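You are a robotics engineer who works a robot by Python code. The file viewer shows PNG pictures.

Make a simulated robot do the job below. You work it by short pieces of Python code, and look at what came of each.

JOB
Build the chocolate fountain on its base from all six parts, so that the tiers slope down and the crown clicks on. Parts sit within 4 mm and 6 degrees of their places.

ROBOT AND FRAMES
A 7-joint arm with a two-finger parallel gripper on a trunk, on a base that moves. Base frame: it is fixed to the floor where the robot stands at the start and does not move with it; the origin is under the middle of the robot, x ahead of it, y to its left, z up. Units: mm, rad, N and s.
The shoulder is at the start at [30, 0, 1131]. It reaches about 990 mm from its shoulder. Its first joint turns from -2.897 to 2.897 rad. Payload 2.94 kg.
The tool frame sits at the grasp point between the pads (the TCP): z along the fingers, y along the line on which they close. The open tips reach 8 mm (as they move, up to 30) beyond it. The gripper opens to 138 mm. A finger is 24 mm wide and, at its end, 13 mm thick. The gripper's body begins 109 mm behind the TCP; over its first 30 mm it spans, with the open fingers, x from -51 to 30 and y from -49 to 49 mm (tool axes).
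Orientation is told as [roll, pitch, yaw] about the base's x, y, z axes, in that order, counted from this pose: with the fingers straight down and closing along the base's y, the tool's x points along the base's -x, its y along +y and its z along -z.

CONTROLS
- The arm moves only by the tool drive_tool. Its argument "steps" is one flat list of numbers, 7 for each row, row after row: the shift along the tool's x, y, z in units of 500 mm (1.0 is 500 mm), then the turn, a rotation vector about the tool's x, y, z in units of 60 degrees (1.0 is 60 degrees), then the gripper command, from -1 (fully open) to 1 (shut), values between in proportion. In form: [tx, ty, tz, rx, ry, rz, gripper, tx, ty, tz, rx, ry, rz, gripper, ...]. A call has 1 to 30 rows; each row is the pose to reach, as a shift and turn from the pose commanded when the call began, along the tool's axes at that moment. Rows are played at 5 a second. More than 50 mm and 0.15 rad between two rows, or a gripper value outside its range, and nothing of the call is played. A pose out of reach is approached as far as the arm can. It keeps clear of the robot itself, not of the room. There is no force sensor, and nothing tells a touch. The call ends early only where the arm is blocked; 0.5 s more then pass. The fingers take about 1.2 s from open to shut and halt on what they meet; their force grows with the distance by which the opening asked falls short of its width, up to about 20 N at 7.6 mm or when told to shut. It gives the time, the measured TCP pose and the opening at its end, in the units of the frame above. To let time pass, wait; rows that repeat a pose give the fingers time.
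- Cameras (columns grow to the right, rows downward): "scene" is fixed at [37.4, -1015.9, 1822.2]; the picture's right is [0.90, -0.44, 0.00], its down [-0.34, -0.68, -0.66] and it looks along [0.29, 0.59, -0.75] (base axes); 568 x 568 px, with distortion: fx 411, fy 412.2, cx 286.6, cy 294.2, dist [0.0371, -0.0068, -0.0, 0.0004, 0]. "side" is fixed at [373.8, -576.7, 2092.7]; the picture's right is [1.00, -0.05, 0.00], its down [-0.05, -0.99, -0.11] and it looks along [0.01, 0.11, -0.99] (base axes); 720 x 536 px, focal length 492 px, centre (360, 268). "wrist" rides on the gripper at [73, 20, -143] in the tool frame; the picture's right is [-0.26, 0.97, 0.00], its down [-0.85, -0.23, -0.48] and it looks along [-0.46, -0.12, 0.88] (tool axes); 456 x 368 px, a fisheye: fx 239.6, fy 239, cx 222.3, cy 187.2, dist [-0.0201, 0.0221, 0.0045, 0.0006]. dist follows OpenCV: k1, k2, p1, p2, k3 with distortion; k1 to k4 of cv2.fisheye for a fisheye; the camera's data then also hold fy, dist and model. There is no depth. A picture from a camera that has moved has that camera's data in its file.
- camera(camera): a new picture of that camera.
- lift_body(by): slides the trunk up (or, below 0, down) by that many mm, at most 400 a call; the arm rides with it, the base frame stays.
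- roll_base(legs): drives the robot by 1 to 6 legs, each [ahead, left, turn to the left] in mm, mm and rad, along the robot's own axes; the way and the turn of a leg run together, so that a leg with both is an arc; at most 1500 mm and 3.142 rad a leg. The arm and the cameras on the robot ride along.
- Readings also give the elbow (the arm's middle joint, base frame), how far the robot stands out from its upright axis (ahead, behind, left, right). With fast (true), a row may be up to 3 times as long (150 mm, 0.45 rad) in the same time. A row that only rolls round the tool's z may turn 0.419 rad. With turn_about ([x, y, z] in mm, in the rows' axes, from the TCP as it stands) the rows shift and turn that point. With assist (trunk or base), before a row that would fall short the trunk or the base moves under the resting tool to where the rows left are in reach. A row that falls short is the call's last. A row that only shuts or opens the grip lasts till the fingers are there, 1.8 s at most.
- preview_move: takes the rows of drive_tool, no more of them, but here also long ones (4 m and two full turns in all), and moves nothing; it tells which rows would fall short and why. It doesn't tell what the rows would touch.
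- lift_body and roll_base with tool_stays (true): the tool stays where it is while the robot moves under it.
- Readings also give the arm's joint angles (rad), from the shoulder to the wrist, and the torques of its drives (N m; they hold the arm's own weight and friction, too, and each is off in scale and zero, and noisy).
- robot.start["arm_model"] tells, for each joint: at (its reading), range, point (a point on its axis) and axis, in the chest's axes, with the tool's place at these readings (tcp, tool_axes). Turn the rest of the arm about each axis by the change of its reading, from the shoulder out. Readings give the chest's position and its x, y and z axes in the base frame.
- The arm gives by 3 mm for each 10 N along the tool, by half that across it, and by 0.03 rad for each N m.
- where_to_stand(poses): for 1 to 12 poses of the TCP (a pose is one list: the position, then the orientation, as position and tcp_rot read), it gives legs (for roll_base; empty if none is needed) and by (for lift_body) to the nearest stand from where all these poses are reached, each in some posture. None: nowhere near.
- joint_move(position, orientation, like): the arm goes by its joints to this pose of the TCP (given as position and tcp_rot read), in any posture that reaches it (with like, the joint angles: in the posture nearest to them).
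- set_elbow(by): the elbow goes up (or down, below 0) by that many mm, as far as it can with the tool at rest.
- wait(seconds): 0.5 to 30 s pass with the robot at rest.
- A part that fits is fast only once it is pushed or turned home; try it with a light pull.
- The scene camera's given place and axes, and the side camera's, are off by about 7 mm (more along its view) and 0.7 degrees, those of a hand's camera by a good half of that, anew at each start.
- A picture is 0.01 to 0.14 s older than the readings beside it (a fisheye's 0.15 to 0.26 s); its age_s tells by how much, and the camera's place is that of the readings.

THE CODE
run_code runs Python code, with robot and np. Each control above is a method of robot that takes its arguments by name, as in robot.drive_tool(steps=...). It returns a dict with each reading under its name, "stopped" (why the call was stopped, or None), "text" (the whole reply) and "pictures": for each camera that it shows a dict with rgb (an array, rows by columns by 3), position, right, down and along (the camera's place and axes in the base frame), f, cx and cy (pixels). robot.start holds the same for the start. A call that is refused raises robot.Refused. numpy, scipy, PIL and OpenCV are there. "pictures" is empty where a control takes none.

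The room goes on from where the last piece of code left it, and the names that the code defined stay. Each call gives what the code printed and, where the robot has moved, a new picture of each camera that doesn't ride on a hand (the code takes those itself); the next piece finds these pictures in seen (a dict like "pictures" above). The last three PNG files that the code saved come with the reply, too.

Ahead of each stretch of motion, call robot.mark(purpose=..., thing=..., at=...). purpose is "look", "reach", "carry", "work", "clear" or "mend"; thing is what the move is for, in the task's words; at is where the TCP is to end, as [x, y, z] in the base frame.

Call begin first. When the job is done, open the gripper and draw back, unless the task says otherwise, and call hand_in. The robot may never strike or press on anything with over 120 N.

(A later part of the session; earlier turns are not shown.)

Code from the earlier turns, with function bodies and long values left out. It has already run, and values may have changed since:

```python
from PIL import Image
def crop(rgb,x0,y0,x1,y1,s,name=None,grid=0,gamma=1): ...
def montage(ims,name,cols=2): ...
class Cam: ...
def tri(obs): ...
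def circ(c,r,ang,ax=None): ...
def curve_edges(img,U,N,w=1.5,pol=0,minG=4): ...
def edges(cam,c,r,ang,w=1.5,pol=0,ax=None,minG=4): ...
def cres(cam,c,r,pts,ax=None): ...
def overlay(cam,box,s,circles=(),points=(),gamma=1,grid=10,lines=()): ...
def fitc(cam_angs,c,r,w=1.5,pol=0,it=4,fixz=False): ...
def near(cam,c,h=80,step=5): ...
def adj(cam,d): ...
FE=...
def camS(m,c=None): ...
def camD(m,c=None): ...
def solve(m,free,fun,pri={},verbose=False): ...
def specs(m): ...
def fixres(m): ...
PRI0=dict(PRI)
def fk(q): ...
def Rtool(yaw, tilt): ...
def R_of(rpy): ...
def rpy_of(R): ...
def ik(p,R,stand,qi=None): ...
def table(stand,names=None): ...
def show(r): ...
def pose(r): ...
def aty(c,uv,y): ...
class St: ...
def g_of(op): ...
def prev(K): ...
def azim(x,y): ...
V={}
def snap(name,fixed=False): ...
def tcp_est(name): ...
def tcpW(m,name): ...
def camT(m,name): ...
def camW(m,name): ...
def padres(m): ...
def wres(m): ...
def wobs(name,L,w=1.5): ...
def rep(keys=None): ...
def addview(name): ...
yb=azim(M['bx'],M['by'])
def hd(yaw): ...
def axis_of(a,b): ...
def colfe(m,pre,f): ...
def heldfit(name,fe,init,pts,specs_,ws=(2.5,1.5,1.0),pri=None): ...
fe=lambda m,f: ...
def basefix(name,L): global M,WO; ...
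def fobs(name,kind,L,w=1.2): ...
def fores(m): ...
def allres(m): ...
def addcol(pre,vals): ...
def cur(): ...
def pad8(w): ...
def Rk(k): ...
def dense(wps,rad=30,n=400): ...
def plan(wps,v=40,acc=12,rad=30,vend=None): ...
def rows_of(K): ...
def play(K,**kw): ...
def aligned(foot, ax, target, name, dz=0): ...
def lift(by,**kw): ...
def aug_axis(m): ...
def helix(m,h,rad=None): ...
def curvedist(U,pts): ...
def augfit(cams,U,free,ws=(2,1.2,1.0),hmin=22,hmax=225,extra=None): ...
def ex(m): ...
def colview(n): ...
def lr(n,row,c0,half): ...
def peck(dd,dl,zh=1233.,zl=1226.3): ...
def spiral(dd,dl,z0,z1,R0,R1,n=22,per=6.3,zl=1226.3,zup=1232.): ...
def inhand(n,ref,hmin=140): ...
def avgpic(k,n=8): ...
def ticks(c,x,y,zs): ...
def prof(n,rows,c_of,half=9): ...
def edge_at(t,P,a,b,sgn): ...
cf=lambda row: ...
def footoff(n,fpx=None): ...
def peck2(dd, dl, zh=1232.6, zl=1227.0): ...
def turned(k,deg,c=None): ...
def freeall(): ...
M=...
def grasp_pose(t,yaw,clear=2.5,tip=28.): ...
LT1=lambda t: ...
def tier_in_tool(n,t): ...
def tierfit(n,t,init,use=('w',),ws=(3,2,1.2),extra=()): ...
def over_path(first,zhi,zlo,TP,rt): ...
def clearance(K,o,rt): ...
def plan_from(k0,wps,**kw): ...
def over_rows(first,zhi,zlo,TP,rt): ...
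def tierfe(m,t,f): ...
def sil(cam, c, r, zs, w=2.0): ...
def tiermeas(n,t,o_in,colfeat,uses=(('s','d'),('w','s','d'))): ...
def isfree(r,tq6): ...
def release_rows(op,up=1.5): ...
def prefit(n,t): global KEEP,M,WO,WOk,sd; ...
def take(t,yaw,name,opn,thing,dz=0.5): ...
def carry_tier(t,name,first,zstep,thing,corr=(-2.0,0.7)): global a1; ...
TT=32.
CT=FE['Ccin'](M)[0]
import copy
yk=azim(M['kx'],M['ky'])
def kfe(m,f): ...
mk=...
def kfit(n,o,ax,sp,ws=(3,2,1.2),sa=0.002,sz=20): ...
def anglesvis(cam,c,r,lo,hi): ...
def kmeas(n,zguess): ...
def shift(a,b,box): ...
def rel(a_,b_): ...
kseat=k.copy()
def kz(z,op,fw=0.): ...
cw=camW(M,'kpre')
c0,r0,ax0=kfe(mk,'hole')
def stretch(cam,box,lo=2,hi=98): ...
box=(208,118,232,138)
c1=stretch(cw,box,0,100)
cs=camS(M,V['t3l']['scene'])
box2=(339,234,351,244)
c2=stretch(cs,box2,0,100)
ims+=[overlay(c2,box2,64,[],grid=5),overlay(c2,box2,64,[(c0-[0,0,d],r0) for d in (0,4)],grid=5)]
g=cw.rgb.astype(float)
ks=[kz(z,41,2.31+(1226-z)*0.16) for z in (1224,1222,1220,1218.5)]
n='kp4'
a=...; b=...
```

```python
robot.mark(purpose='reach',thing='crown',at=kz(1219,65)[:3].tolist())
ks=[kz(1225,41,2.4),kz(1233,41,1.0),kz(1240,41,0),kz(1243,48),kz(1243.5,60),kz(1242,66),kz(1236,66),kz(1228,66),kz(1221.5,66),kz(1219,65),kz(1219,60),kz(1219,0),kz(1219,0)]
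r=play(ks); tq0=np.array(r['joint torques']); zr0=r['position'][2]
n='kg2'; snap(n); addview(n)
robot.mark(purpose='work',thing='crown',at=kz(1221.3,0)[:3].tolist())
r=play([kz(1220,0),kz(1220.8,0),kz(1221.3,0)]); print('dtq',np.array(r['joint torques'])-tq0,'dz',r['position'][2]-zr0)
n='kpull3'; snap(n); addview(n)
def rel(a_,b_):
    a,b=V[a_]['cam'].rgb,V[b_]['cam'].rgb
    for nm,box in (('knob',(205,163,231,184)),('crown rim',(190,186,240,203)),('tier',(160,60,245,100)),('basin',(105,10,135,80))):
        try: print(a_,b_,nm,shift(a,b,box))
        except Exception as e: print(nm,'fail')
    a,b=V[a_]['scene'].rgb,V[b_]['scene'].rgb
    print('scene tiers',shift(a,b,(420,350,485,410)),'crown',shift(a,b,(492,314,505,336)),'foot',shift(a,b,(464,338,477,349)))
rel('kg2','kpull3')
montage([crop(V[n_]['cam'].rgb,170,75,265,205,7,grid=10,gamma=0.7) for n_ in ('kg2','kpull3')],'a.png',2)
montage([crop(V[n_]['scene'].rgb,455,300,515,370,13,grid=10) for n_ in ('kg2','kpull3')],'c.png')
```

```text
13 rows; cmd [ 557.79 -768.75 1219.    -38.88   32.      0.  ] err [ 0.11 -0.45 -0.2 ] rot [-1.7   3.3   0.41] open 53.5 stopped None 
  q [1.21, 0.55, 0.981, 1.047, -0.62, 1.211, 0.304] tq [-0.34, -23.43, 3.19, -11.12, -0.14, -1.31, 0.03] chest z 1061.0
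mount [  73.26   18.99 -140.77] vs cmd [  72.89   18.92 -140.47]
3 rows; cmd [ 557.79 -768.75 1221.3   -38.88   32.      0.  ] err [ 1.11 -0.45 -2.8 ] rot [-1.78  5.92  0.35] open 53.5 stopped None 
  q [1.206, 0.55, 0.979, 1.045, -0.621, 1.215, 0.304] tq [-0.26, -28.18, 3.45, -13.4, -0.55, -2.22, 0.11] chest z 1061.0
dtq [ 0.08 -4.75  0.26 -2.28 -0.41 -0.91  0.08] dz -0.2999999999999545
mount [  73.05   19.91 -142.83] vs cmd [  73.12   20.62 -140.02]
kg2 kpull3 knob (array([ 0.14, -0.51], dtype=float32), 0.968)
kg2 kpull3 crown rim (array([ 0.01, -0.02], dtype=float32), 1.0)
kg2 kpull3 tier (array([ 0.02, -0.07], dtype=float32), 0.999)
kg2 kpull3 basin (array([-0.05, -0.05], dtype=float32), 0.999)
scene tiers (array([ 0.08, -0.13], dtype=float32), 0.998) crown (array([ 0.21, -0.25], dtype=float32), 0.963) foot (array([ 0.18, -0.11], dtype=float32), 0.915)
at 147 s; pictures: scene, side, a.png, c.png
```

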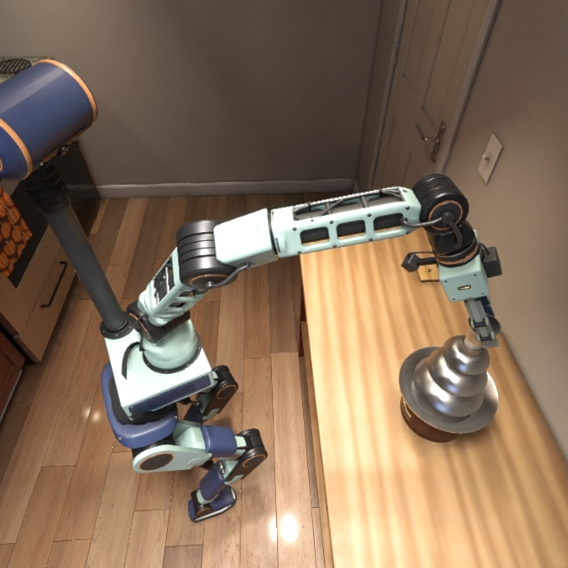

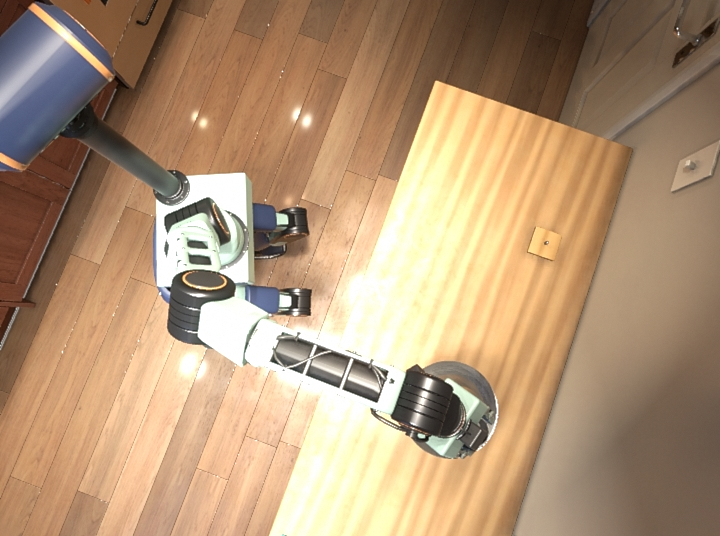

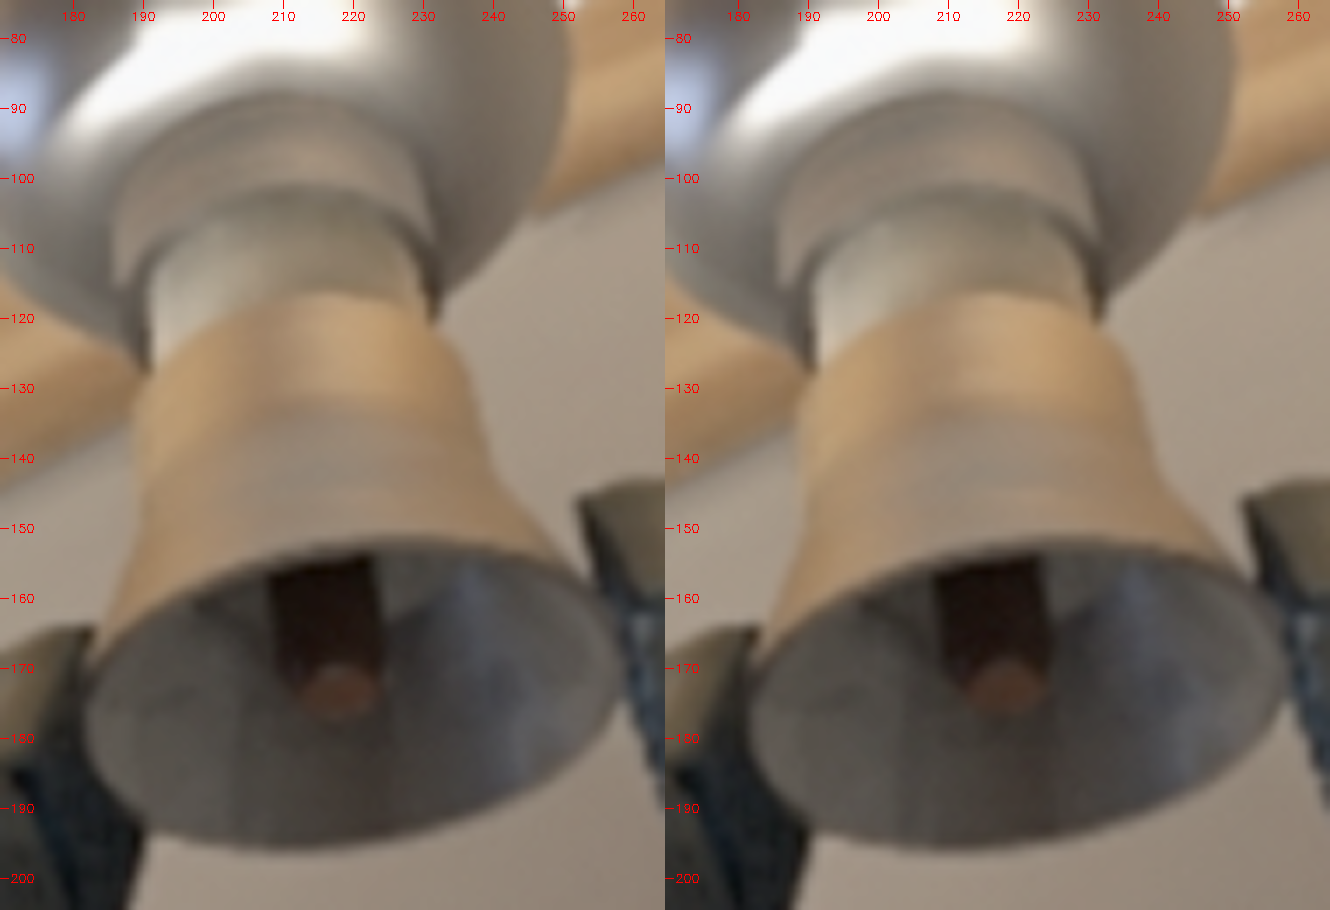

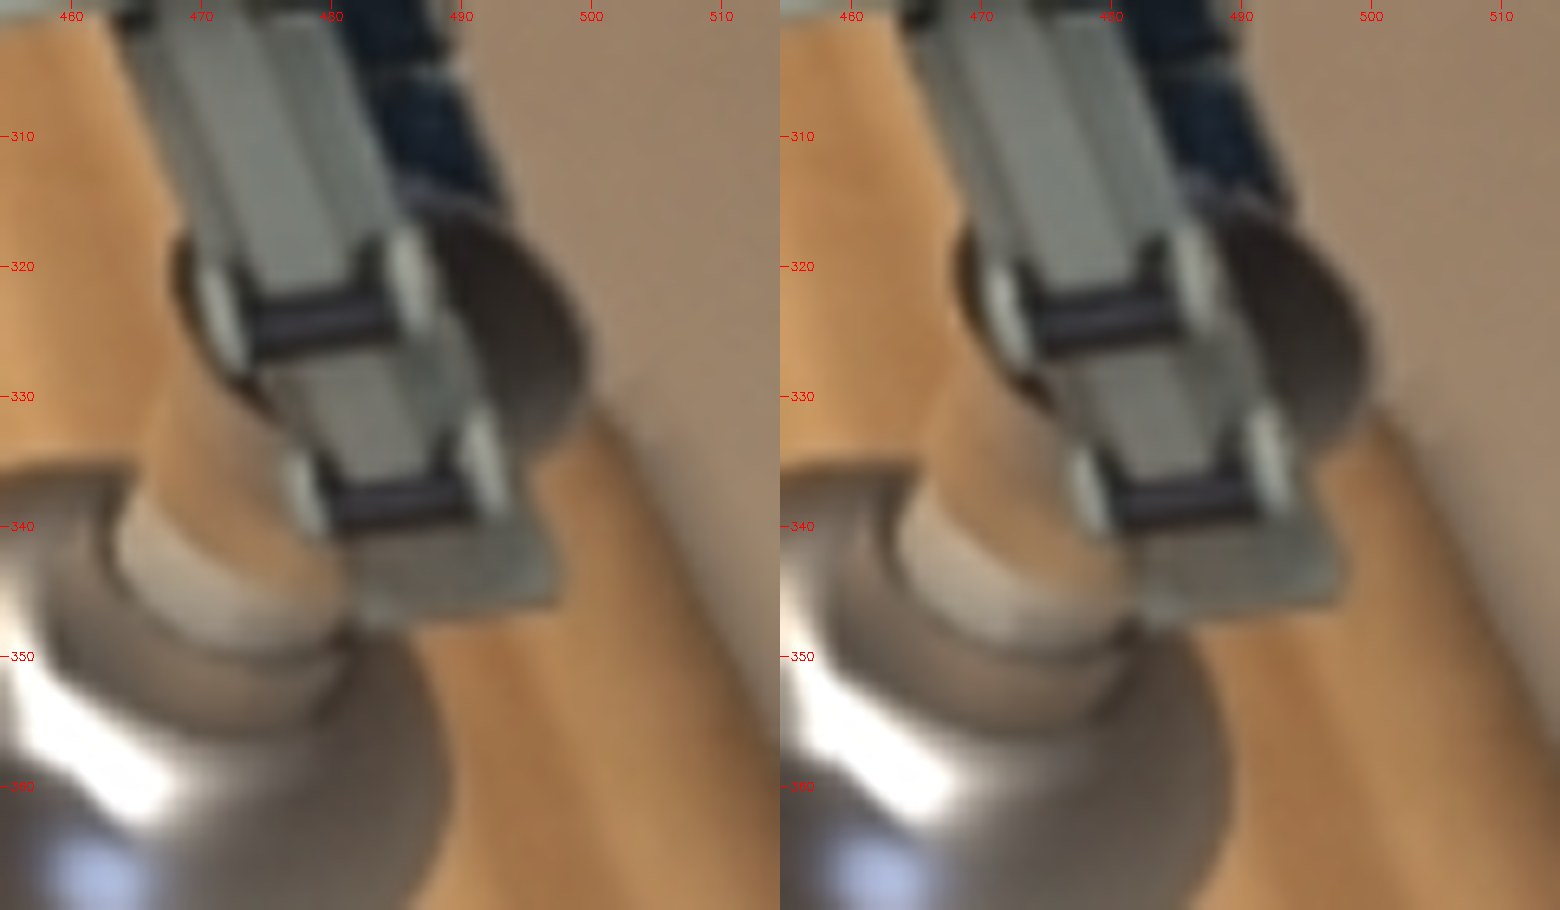

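```python
R1=np.array([kz(1219.3,0),kz(1218.5,58),kz(1218.5,68)])
k0=R1[-1]; w1=np.r_[k0[:3]-135*hd(yb)+[0,0,70],yb,TT,138]
KK=np.vstack([R1,plan_from(k0,[w1],v=32,acc=9,vend=10)]); prev(KK)
robot.mark(purpose='clear',thing='crown',at=w1[:3].tolist())
r=play(KK)
n='fin'; snap(n); addview(n)
crop(V[n]['cam'].rgb,100,0,330,270,4,'a.png',gamma=0.8)
montage([crop(V[n]['scene'].rgb,385,295,515,455,6,grid=10),crop(V[n]['side'].rgb,390,340,520,480,6,grid=10)],'c.png')
```

```text
11 every row is in reach
11 rows; cmd [ 452.7  -684.02 1288.5   -38.88   32.    138.  ] err [ 0.4   1.02 -1.2 ] rot [-1.53 -3.25  0.05] open 137.6 stopped None 
  q [1.766, 0.087, 1.196, 1.344, -0.134, 1.206, 0.096] tq [-0.76, -7.55, 0.55, -12.44, -0.18, -1.14, 0.09] chest z 1061.3
mount [  71.6    19.54 -142.09] vs cmd [  73.     20.5  -141.01]
at 150 s; pictures: scene, side, a.png, c.png
```

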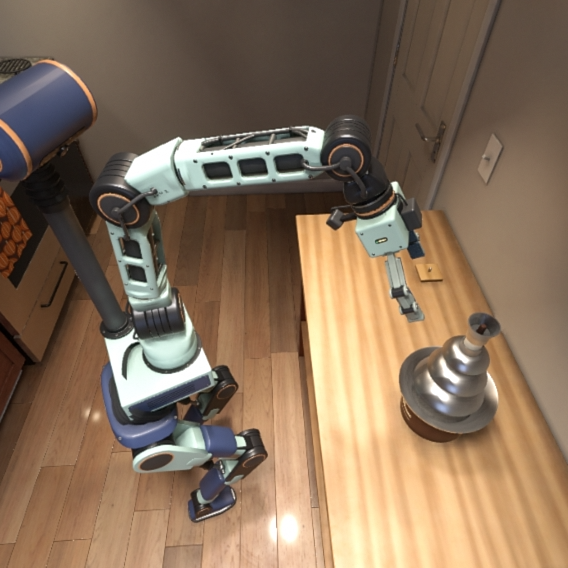

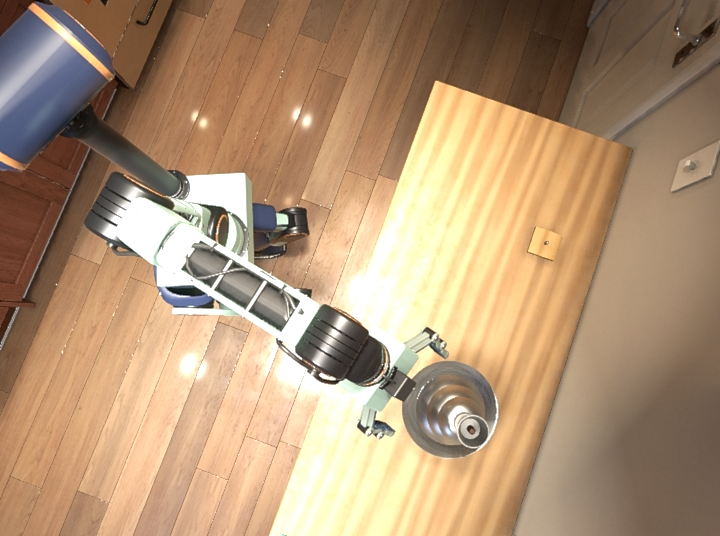

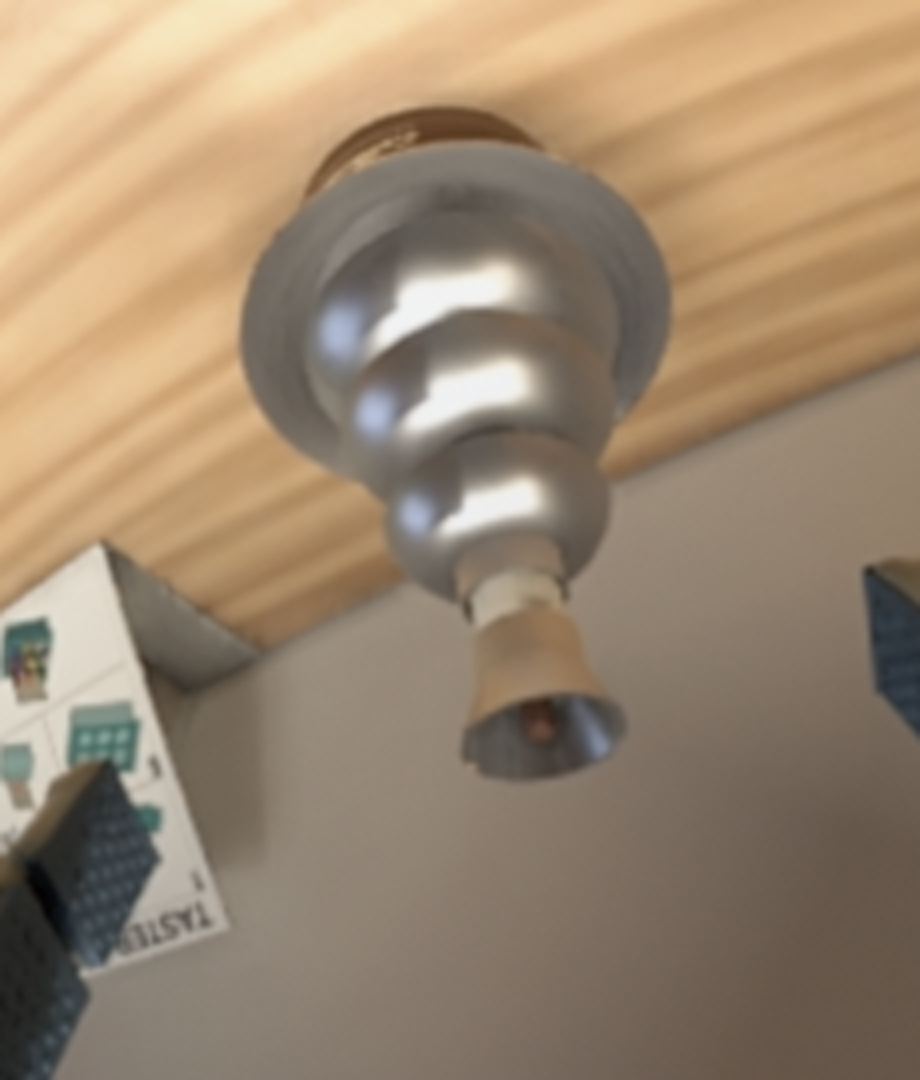

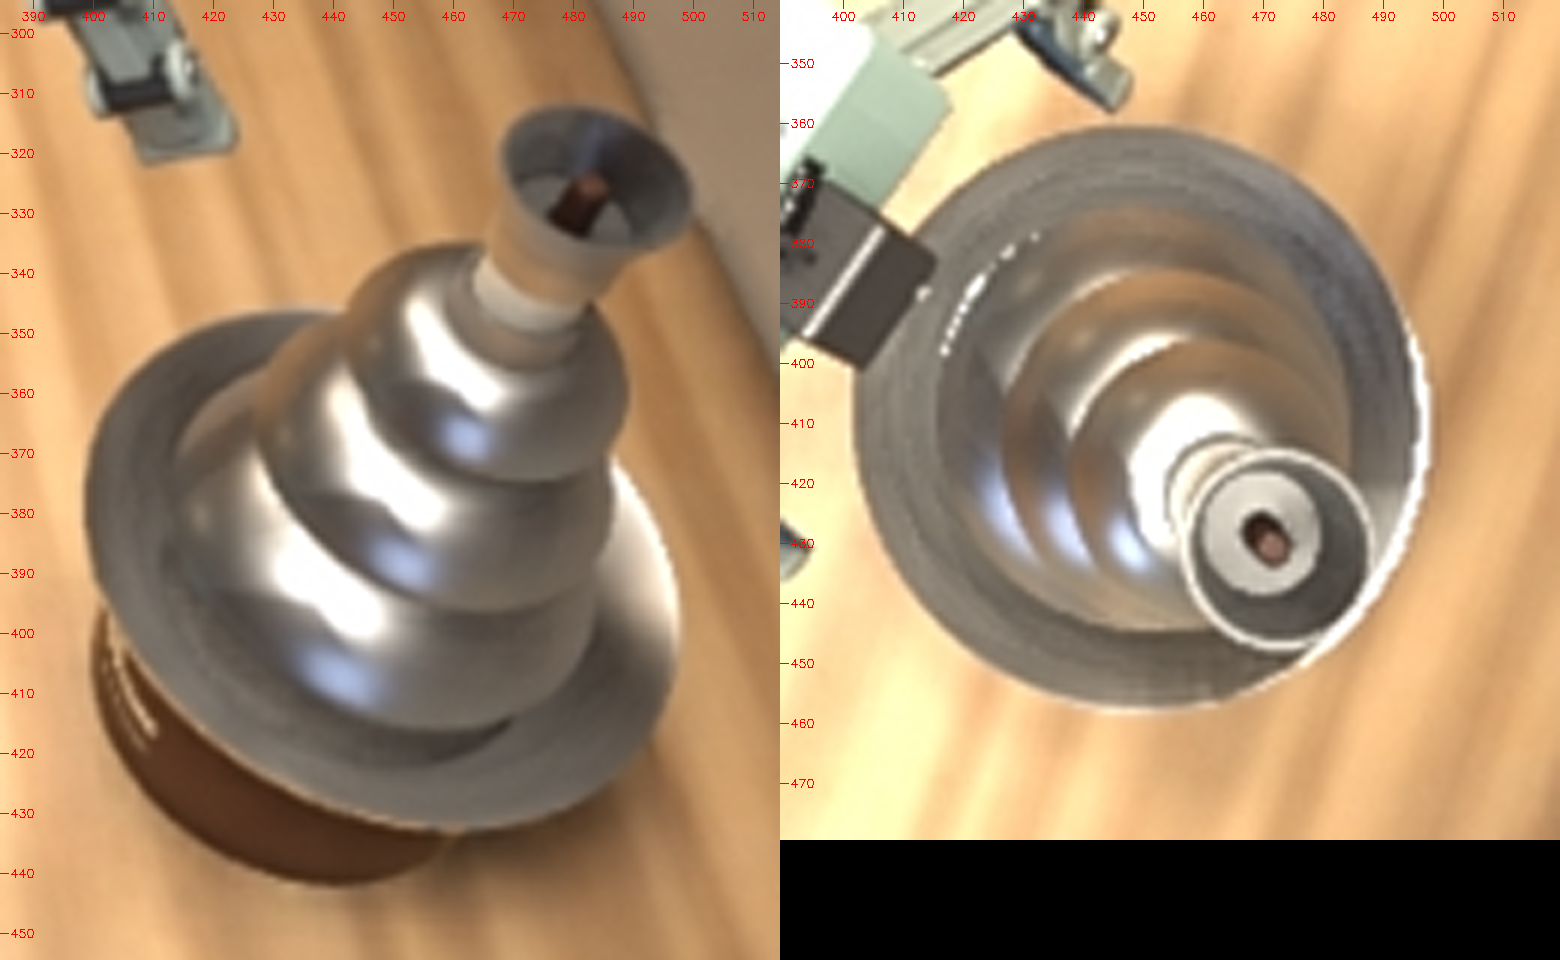

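```python
n='fin'
for i in range(6): PRI0[f'{n}_{i}']=(0,2 if i<3 else 0.004)
basefix(n,[('brim',50,60,0),('brim',50,-60,0)])
ALL=[]
for t,zl in (('t1',1019.8),('t2',1074.6),('t3',1130.4)):
    z=zl-(M[t+'b']-3)
    m,cams,E=heldfit(n,lambda m,f:tierfe(m,t,f),dict(hx=CT[0],hy=CT[1],hz=z,ha=0.,hb=0.),[],[('s','rim',75,0,0),('d','rim',75,0,0),('w','rim',70,0,0)],ws=(2,1.5,1.2))
    print(t,'off axis',np.round([m['hx']-CT[0],m['hy']-CT[1]],1),'height over expected seat %.1f'%(m['hz']-z),'tilt deg %.1f'%np.degrees(np.hypot(m['ha'],m['hb'])))
    ALL.append(tierfe(m,t,'rim'))
m,cams,E=heldfit(n,kfe,dict(hx=CT[0],hy=CT[1],hz=1171.2,ha=0.,hb=0.),[],[('s','rim',110,180,0),('s','foot',50,0,0),('d','rimi',180,0,0),('d','floor',180,0,0),('w','rim',120,180,0),('w','foot',50,0,0)],ws=(2,1.5,1.2))
print('crown off axis',np.round([m['hx']-CT[0],m['hy']-CT[1]],1),'foot under mouth %.1f'%(CT[2]-m['hz']),'tilt deg %.1f'%np.degrees(np.hypot(m['ha'],m['hb'])))
ALL+=[kfe(m,'rim'),FE['brim'](M)]
montage([overlay(cams['s'],(385,295,515,455),6,ALL),overlay(cams['d'],(390,340,520,480),6,ALL)],'c.png')
Image.fromarray(overlay(cams['w'],(140,10,290,210),5,ALL,gamma=0.8)).save('a.png')
s0=robot.start['pictures']['side']['rgb']; s1=V[n]['side'].rgb
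print('stand shift px',shift(s0,s1,(522,220,568,268)))
s0=robot.start['pictures']['scene']['rgb']; s1=V[n]['scene'].rgb
print('base shift px',shift(s0,s1,(396,405,465,447)))
print('tiers now vs before crown',shift(V['kl']['scene'].rgb,s1,(420,350,485,410)))
```

```text
fin [1.5778, -1.3928, 1.1342, -0.0014, -0.0017, -0.0001] 0.79 [19, 21]
{'hx': (561.99, 0.52), 'hy': (-772.38, 0.52), 'hz': (990.58, 1.67), 'ha': (-0.0172, 0.0317), 'hb': (-0.0162, 0.0218)} rms 0.41 [19, 24, 13]
t1 off axis [0.9 1.5] height over expected seat -1.0 tilt deg 1.4
{'hx': (562.43, 0.66), 'hy': (-773.77, 0.61), 'hz': (1046.94, 1.24), 'ha': (0.0474, 0.0303), 'hb': (0.029, 0.0214)} rms 0.64 [24, 26, 17]
t2 off axis [1.3 0.1] height over expected seat -3.5 tilt deg 3.2
{'hx': (560.31, 0.49), 'hy': (-772.72, 0.48), 'hz': (1108.9, 0.79), 'ha': (0.0017, 0.0263), 'hb': (-0.0221, 0.0217)} rms 0.55 [17, 30, 19]
t3 off axis [-0.8  1.2] height over expected seat -0.7 tilt deg 1.3
{'hx': (561.75, 0.48), 'hy': (-773.65, 0.4), 'hz': (1170.82, 0.29), 'ha': (-0.0081, 0.0131), 'hb': (0.0108, 0.0114)} rms 0.35 [44, 18, 59, 60, 47, 17]
crown off axis [0.7 0.3] foot under mouth 13.7 tilt deg 0.8
stand shift px (array([0.3 , 0.25], dtype=float32), 0.372)
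base shift px (array([ 0.1 , -0.04], dtype=float32), 0.868)
tiers now vs before crown (array([ 0.02, -0.05], dtype=float32), 0.999)
at 150 s; pictures: c.png, a.png
```

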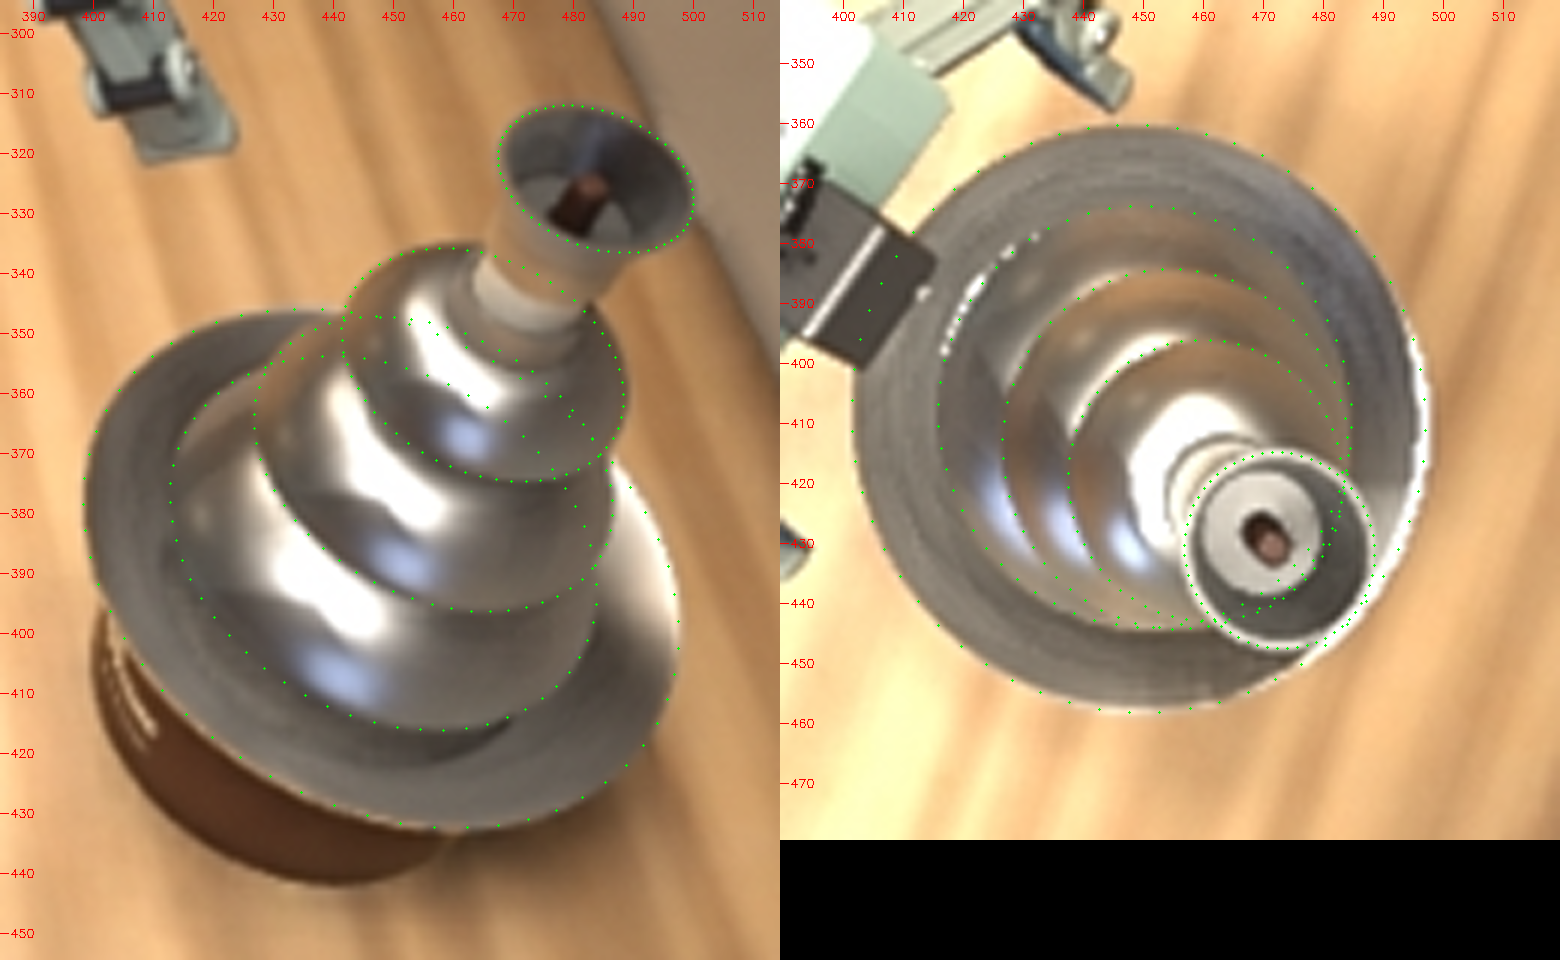

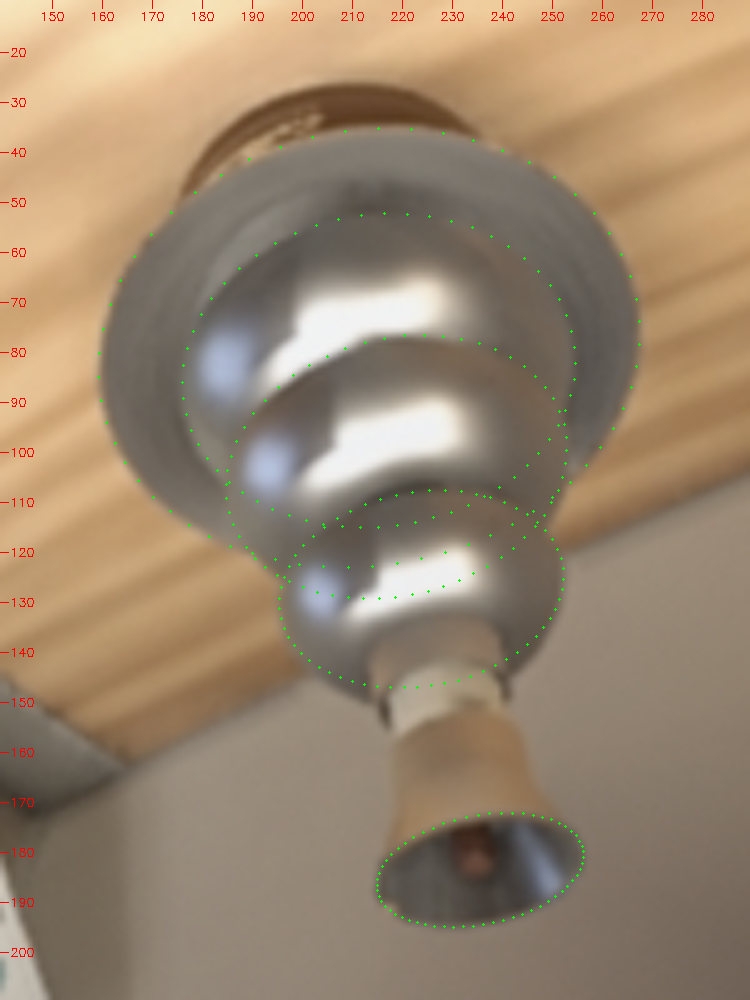

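```python
V['t3ov']['scene'],V['t3ov']['side']=V['fin']['scene'],V['fin']['side']
t='t2'; z=1074.6-(M[t+'b']-3)
m,cams,E=heldfit('t3ov',lambda m,f:tierfe(m,t,f),dict(hx=CT[0],hy=CT[1],hz=z,ha=0.,hb=0.),[],[('s','rim',90,-10,0),('d','rim',75,0,0),('w','rim',110,0,0),('w','base',50,0,0)],ws=(2,1.5,1.2))
print(t,'off axis',np.round([m['hx']-CT[0],m['hy']-CT[1]],1),'height over expected seat %.1f'%(m['hz']-z),'tilt deg %.1f'%np.degrees(np.hypot(m['ha'],m['hb'])))
Image.fromarray(overlay(cams['w'],(135,0,265,110),7,[tierfe(m,t,f) for f in ('rim','base')],[e for k,f,e in E if k=='w'],gamma=0.8)).save('a.png')
```

```text
{'hx': (561.89, 0.22), 'hy': (-773.62, 0.23), 'hz': (1050.69, 0.62), 'ha': (0.0124, 0.009), 'hb': (-0.0151, 0.0082)} rms 0.34 [29, 28, 37, 21]
t2 off axis [0.8 0.3] height over expected seat 0.3 tilt deg 1.1
at 150 s; pictures: a.png
```

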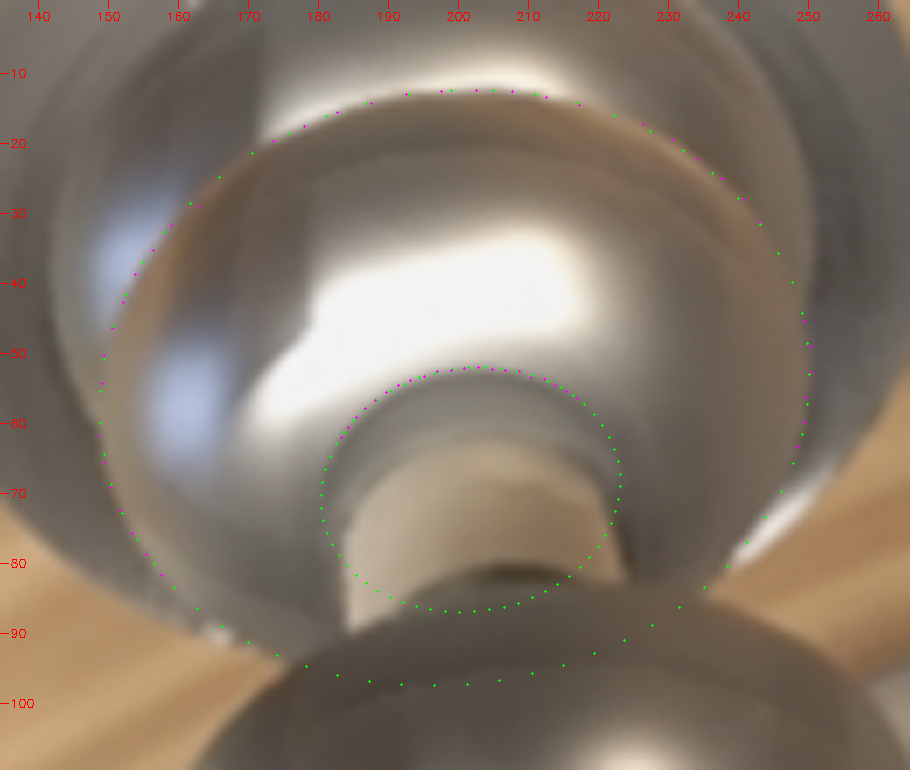

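Request:
hand_in()

```text
Handed in.
```

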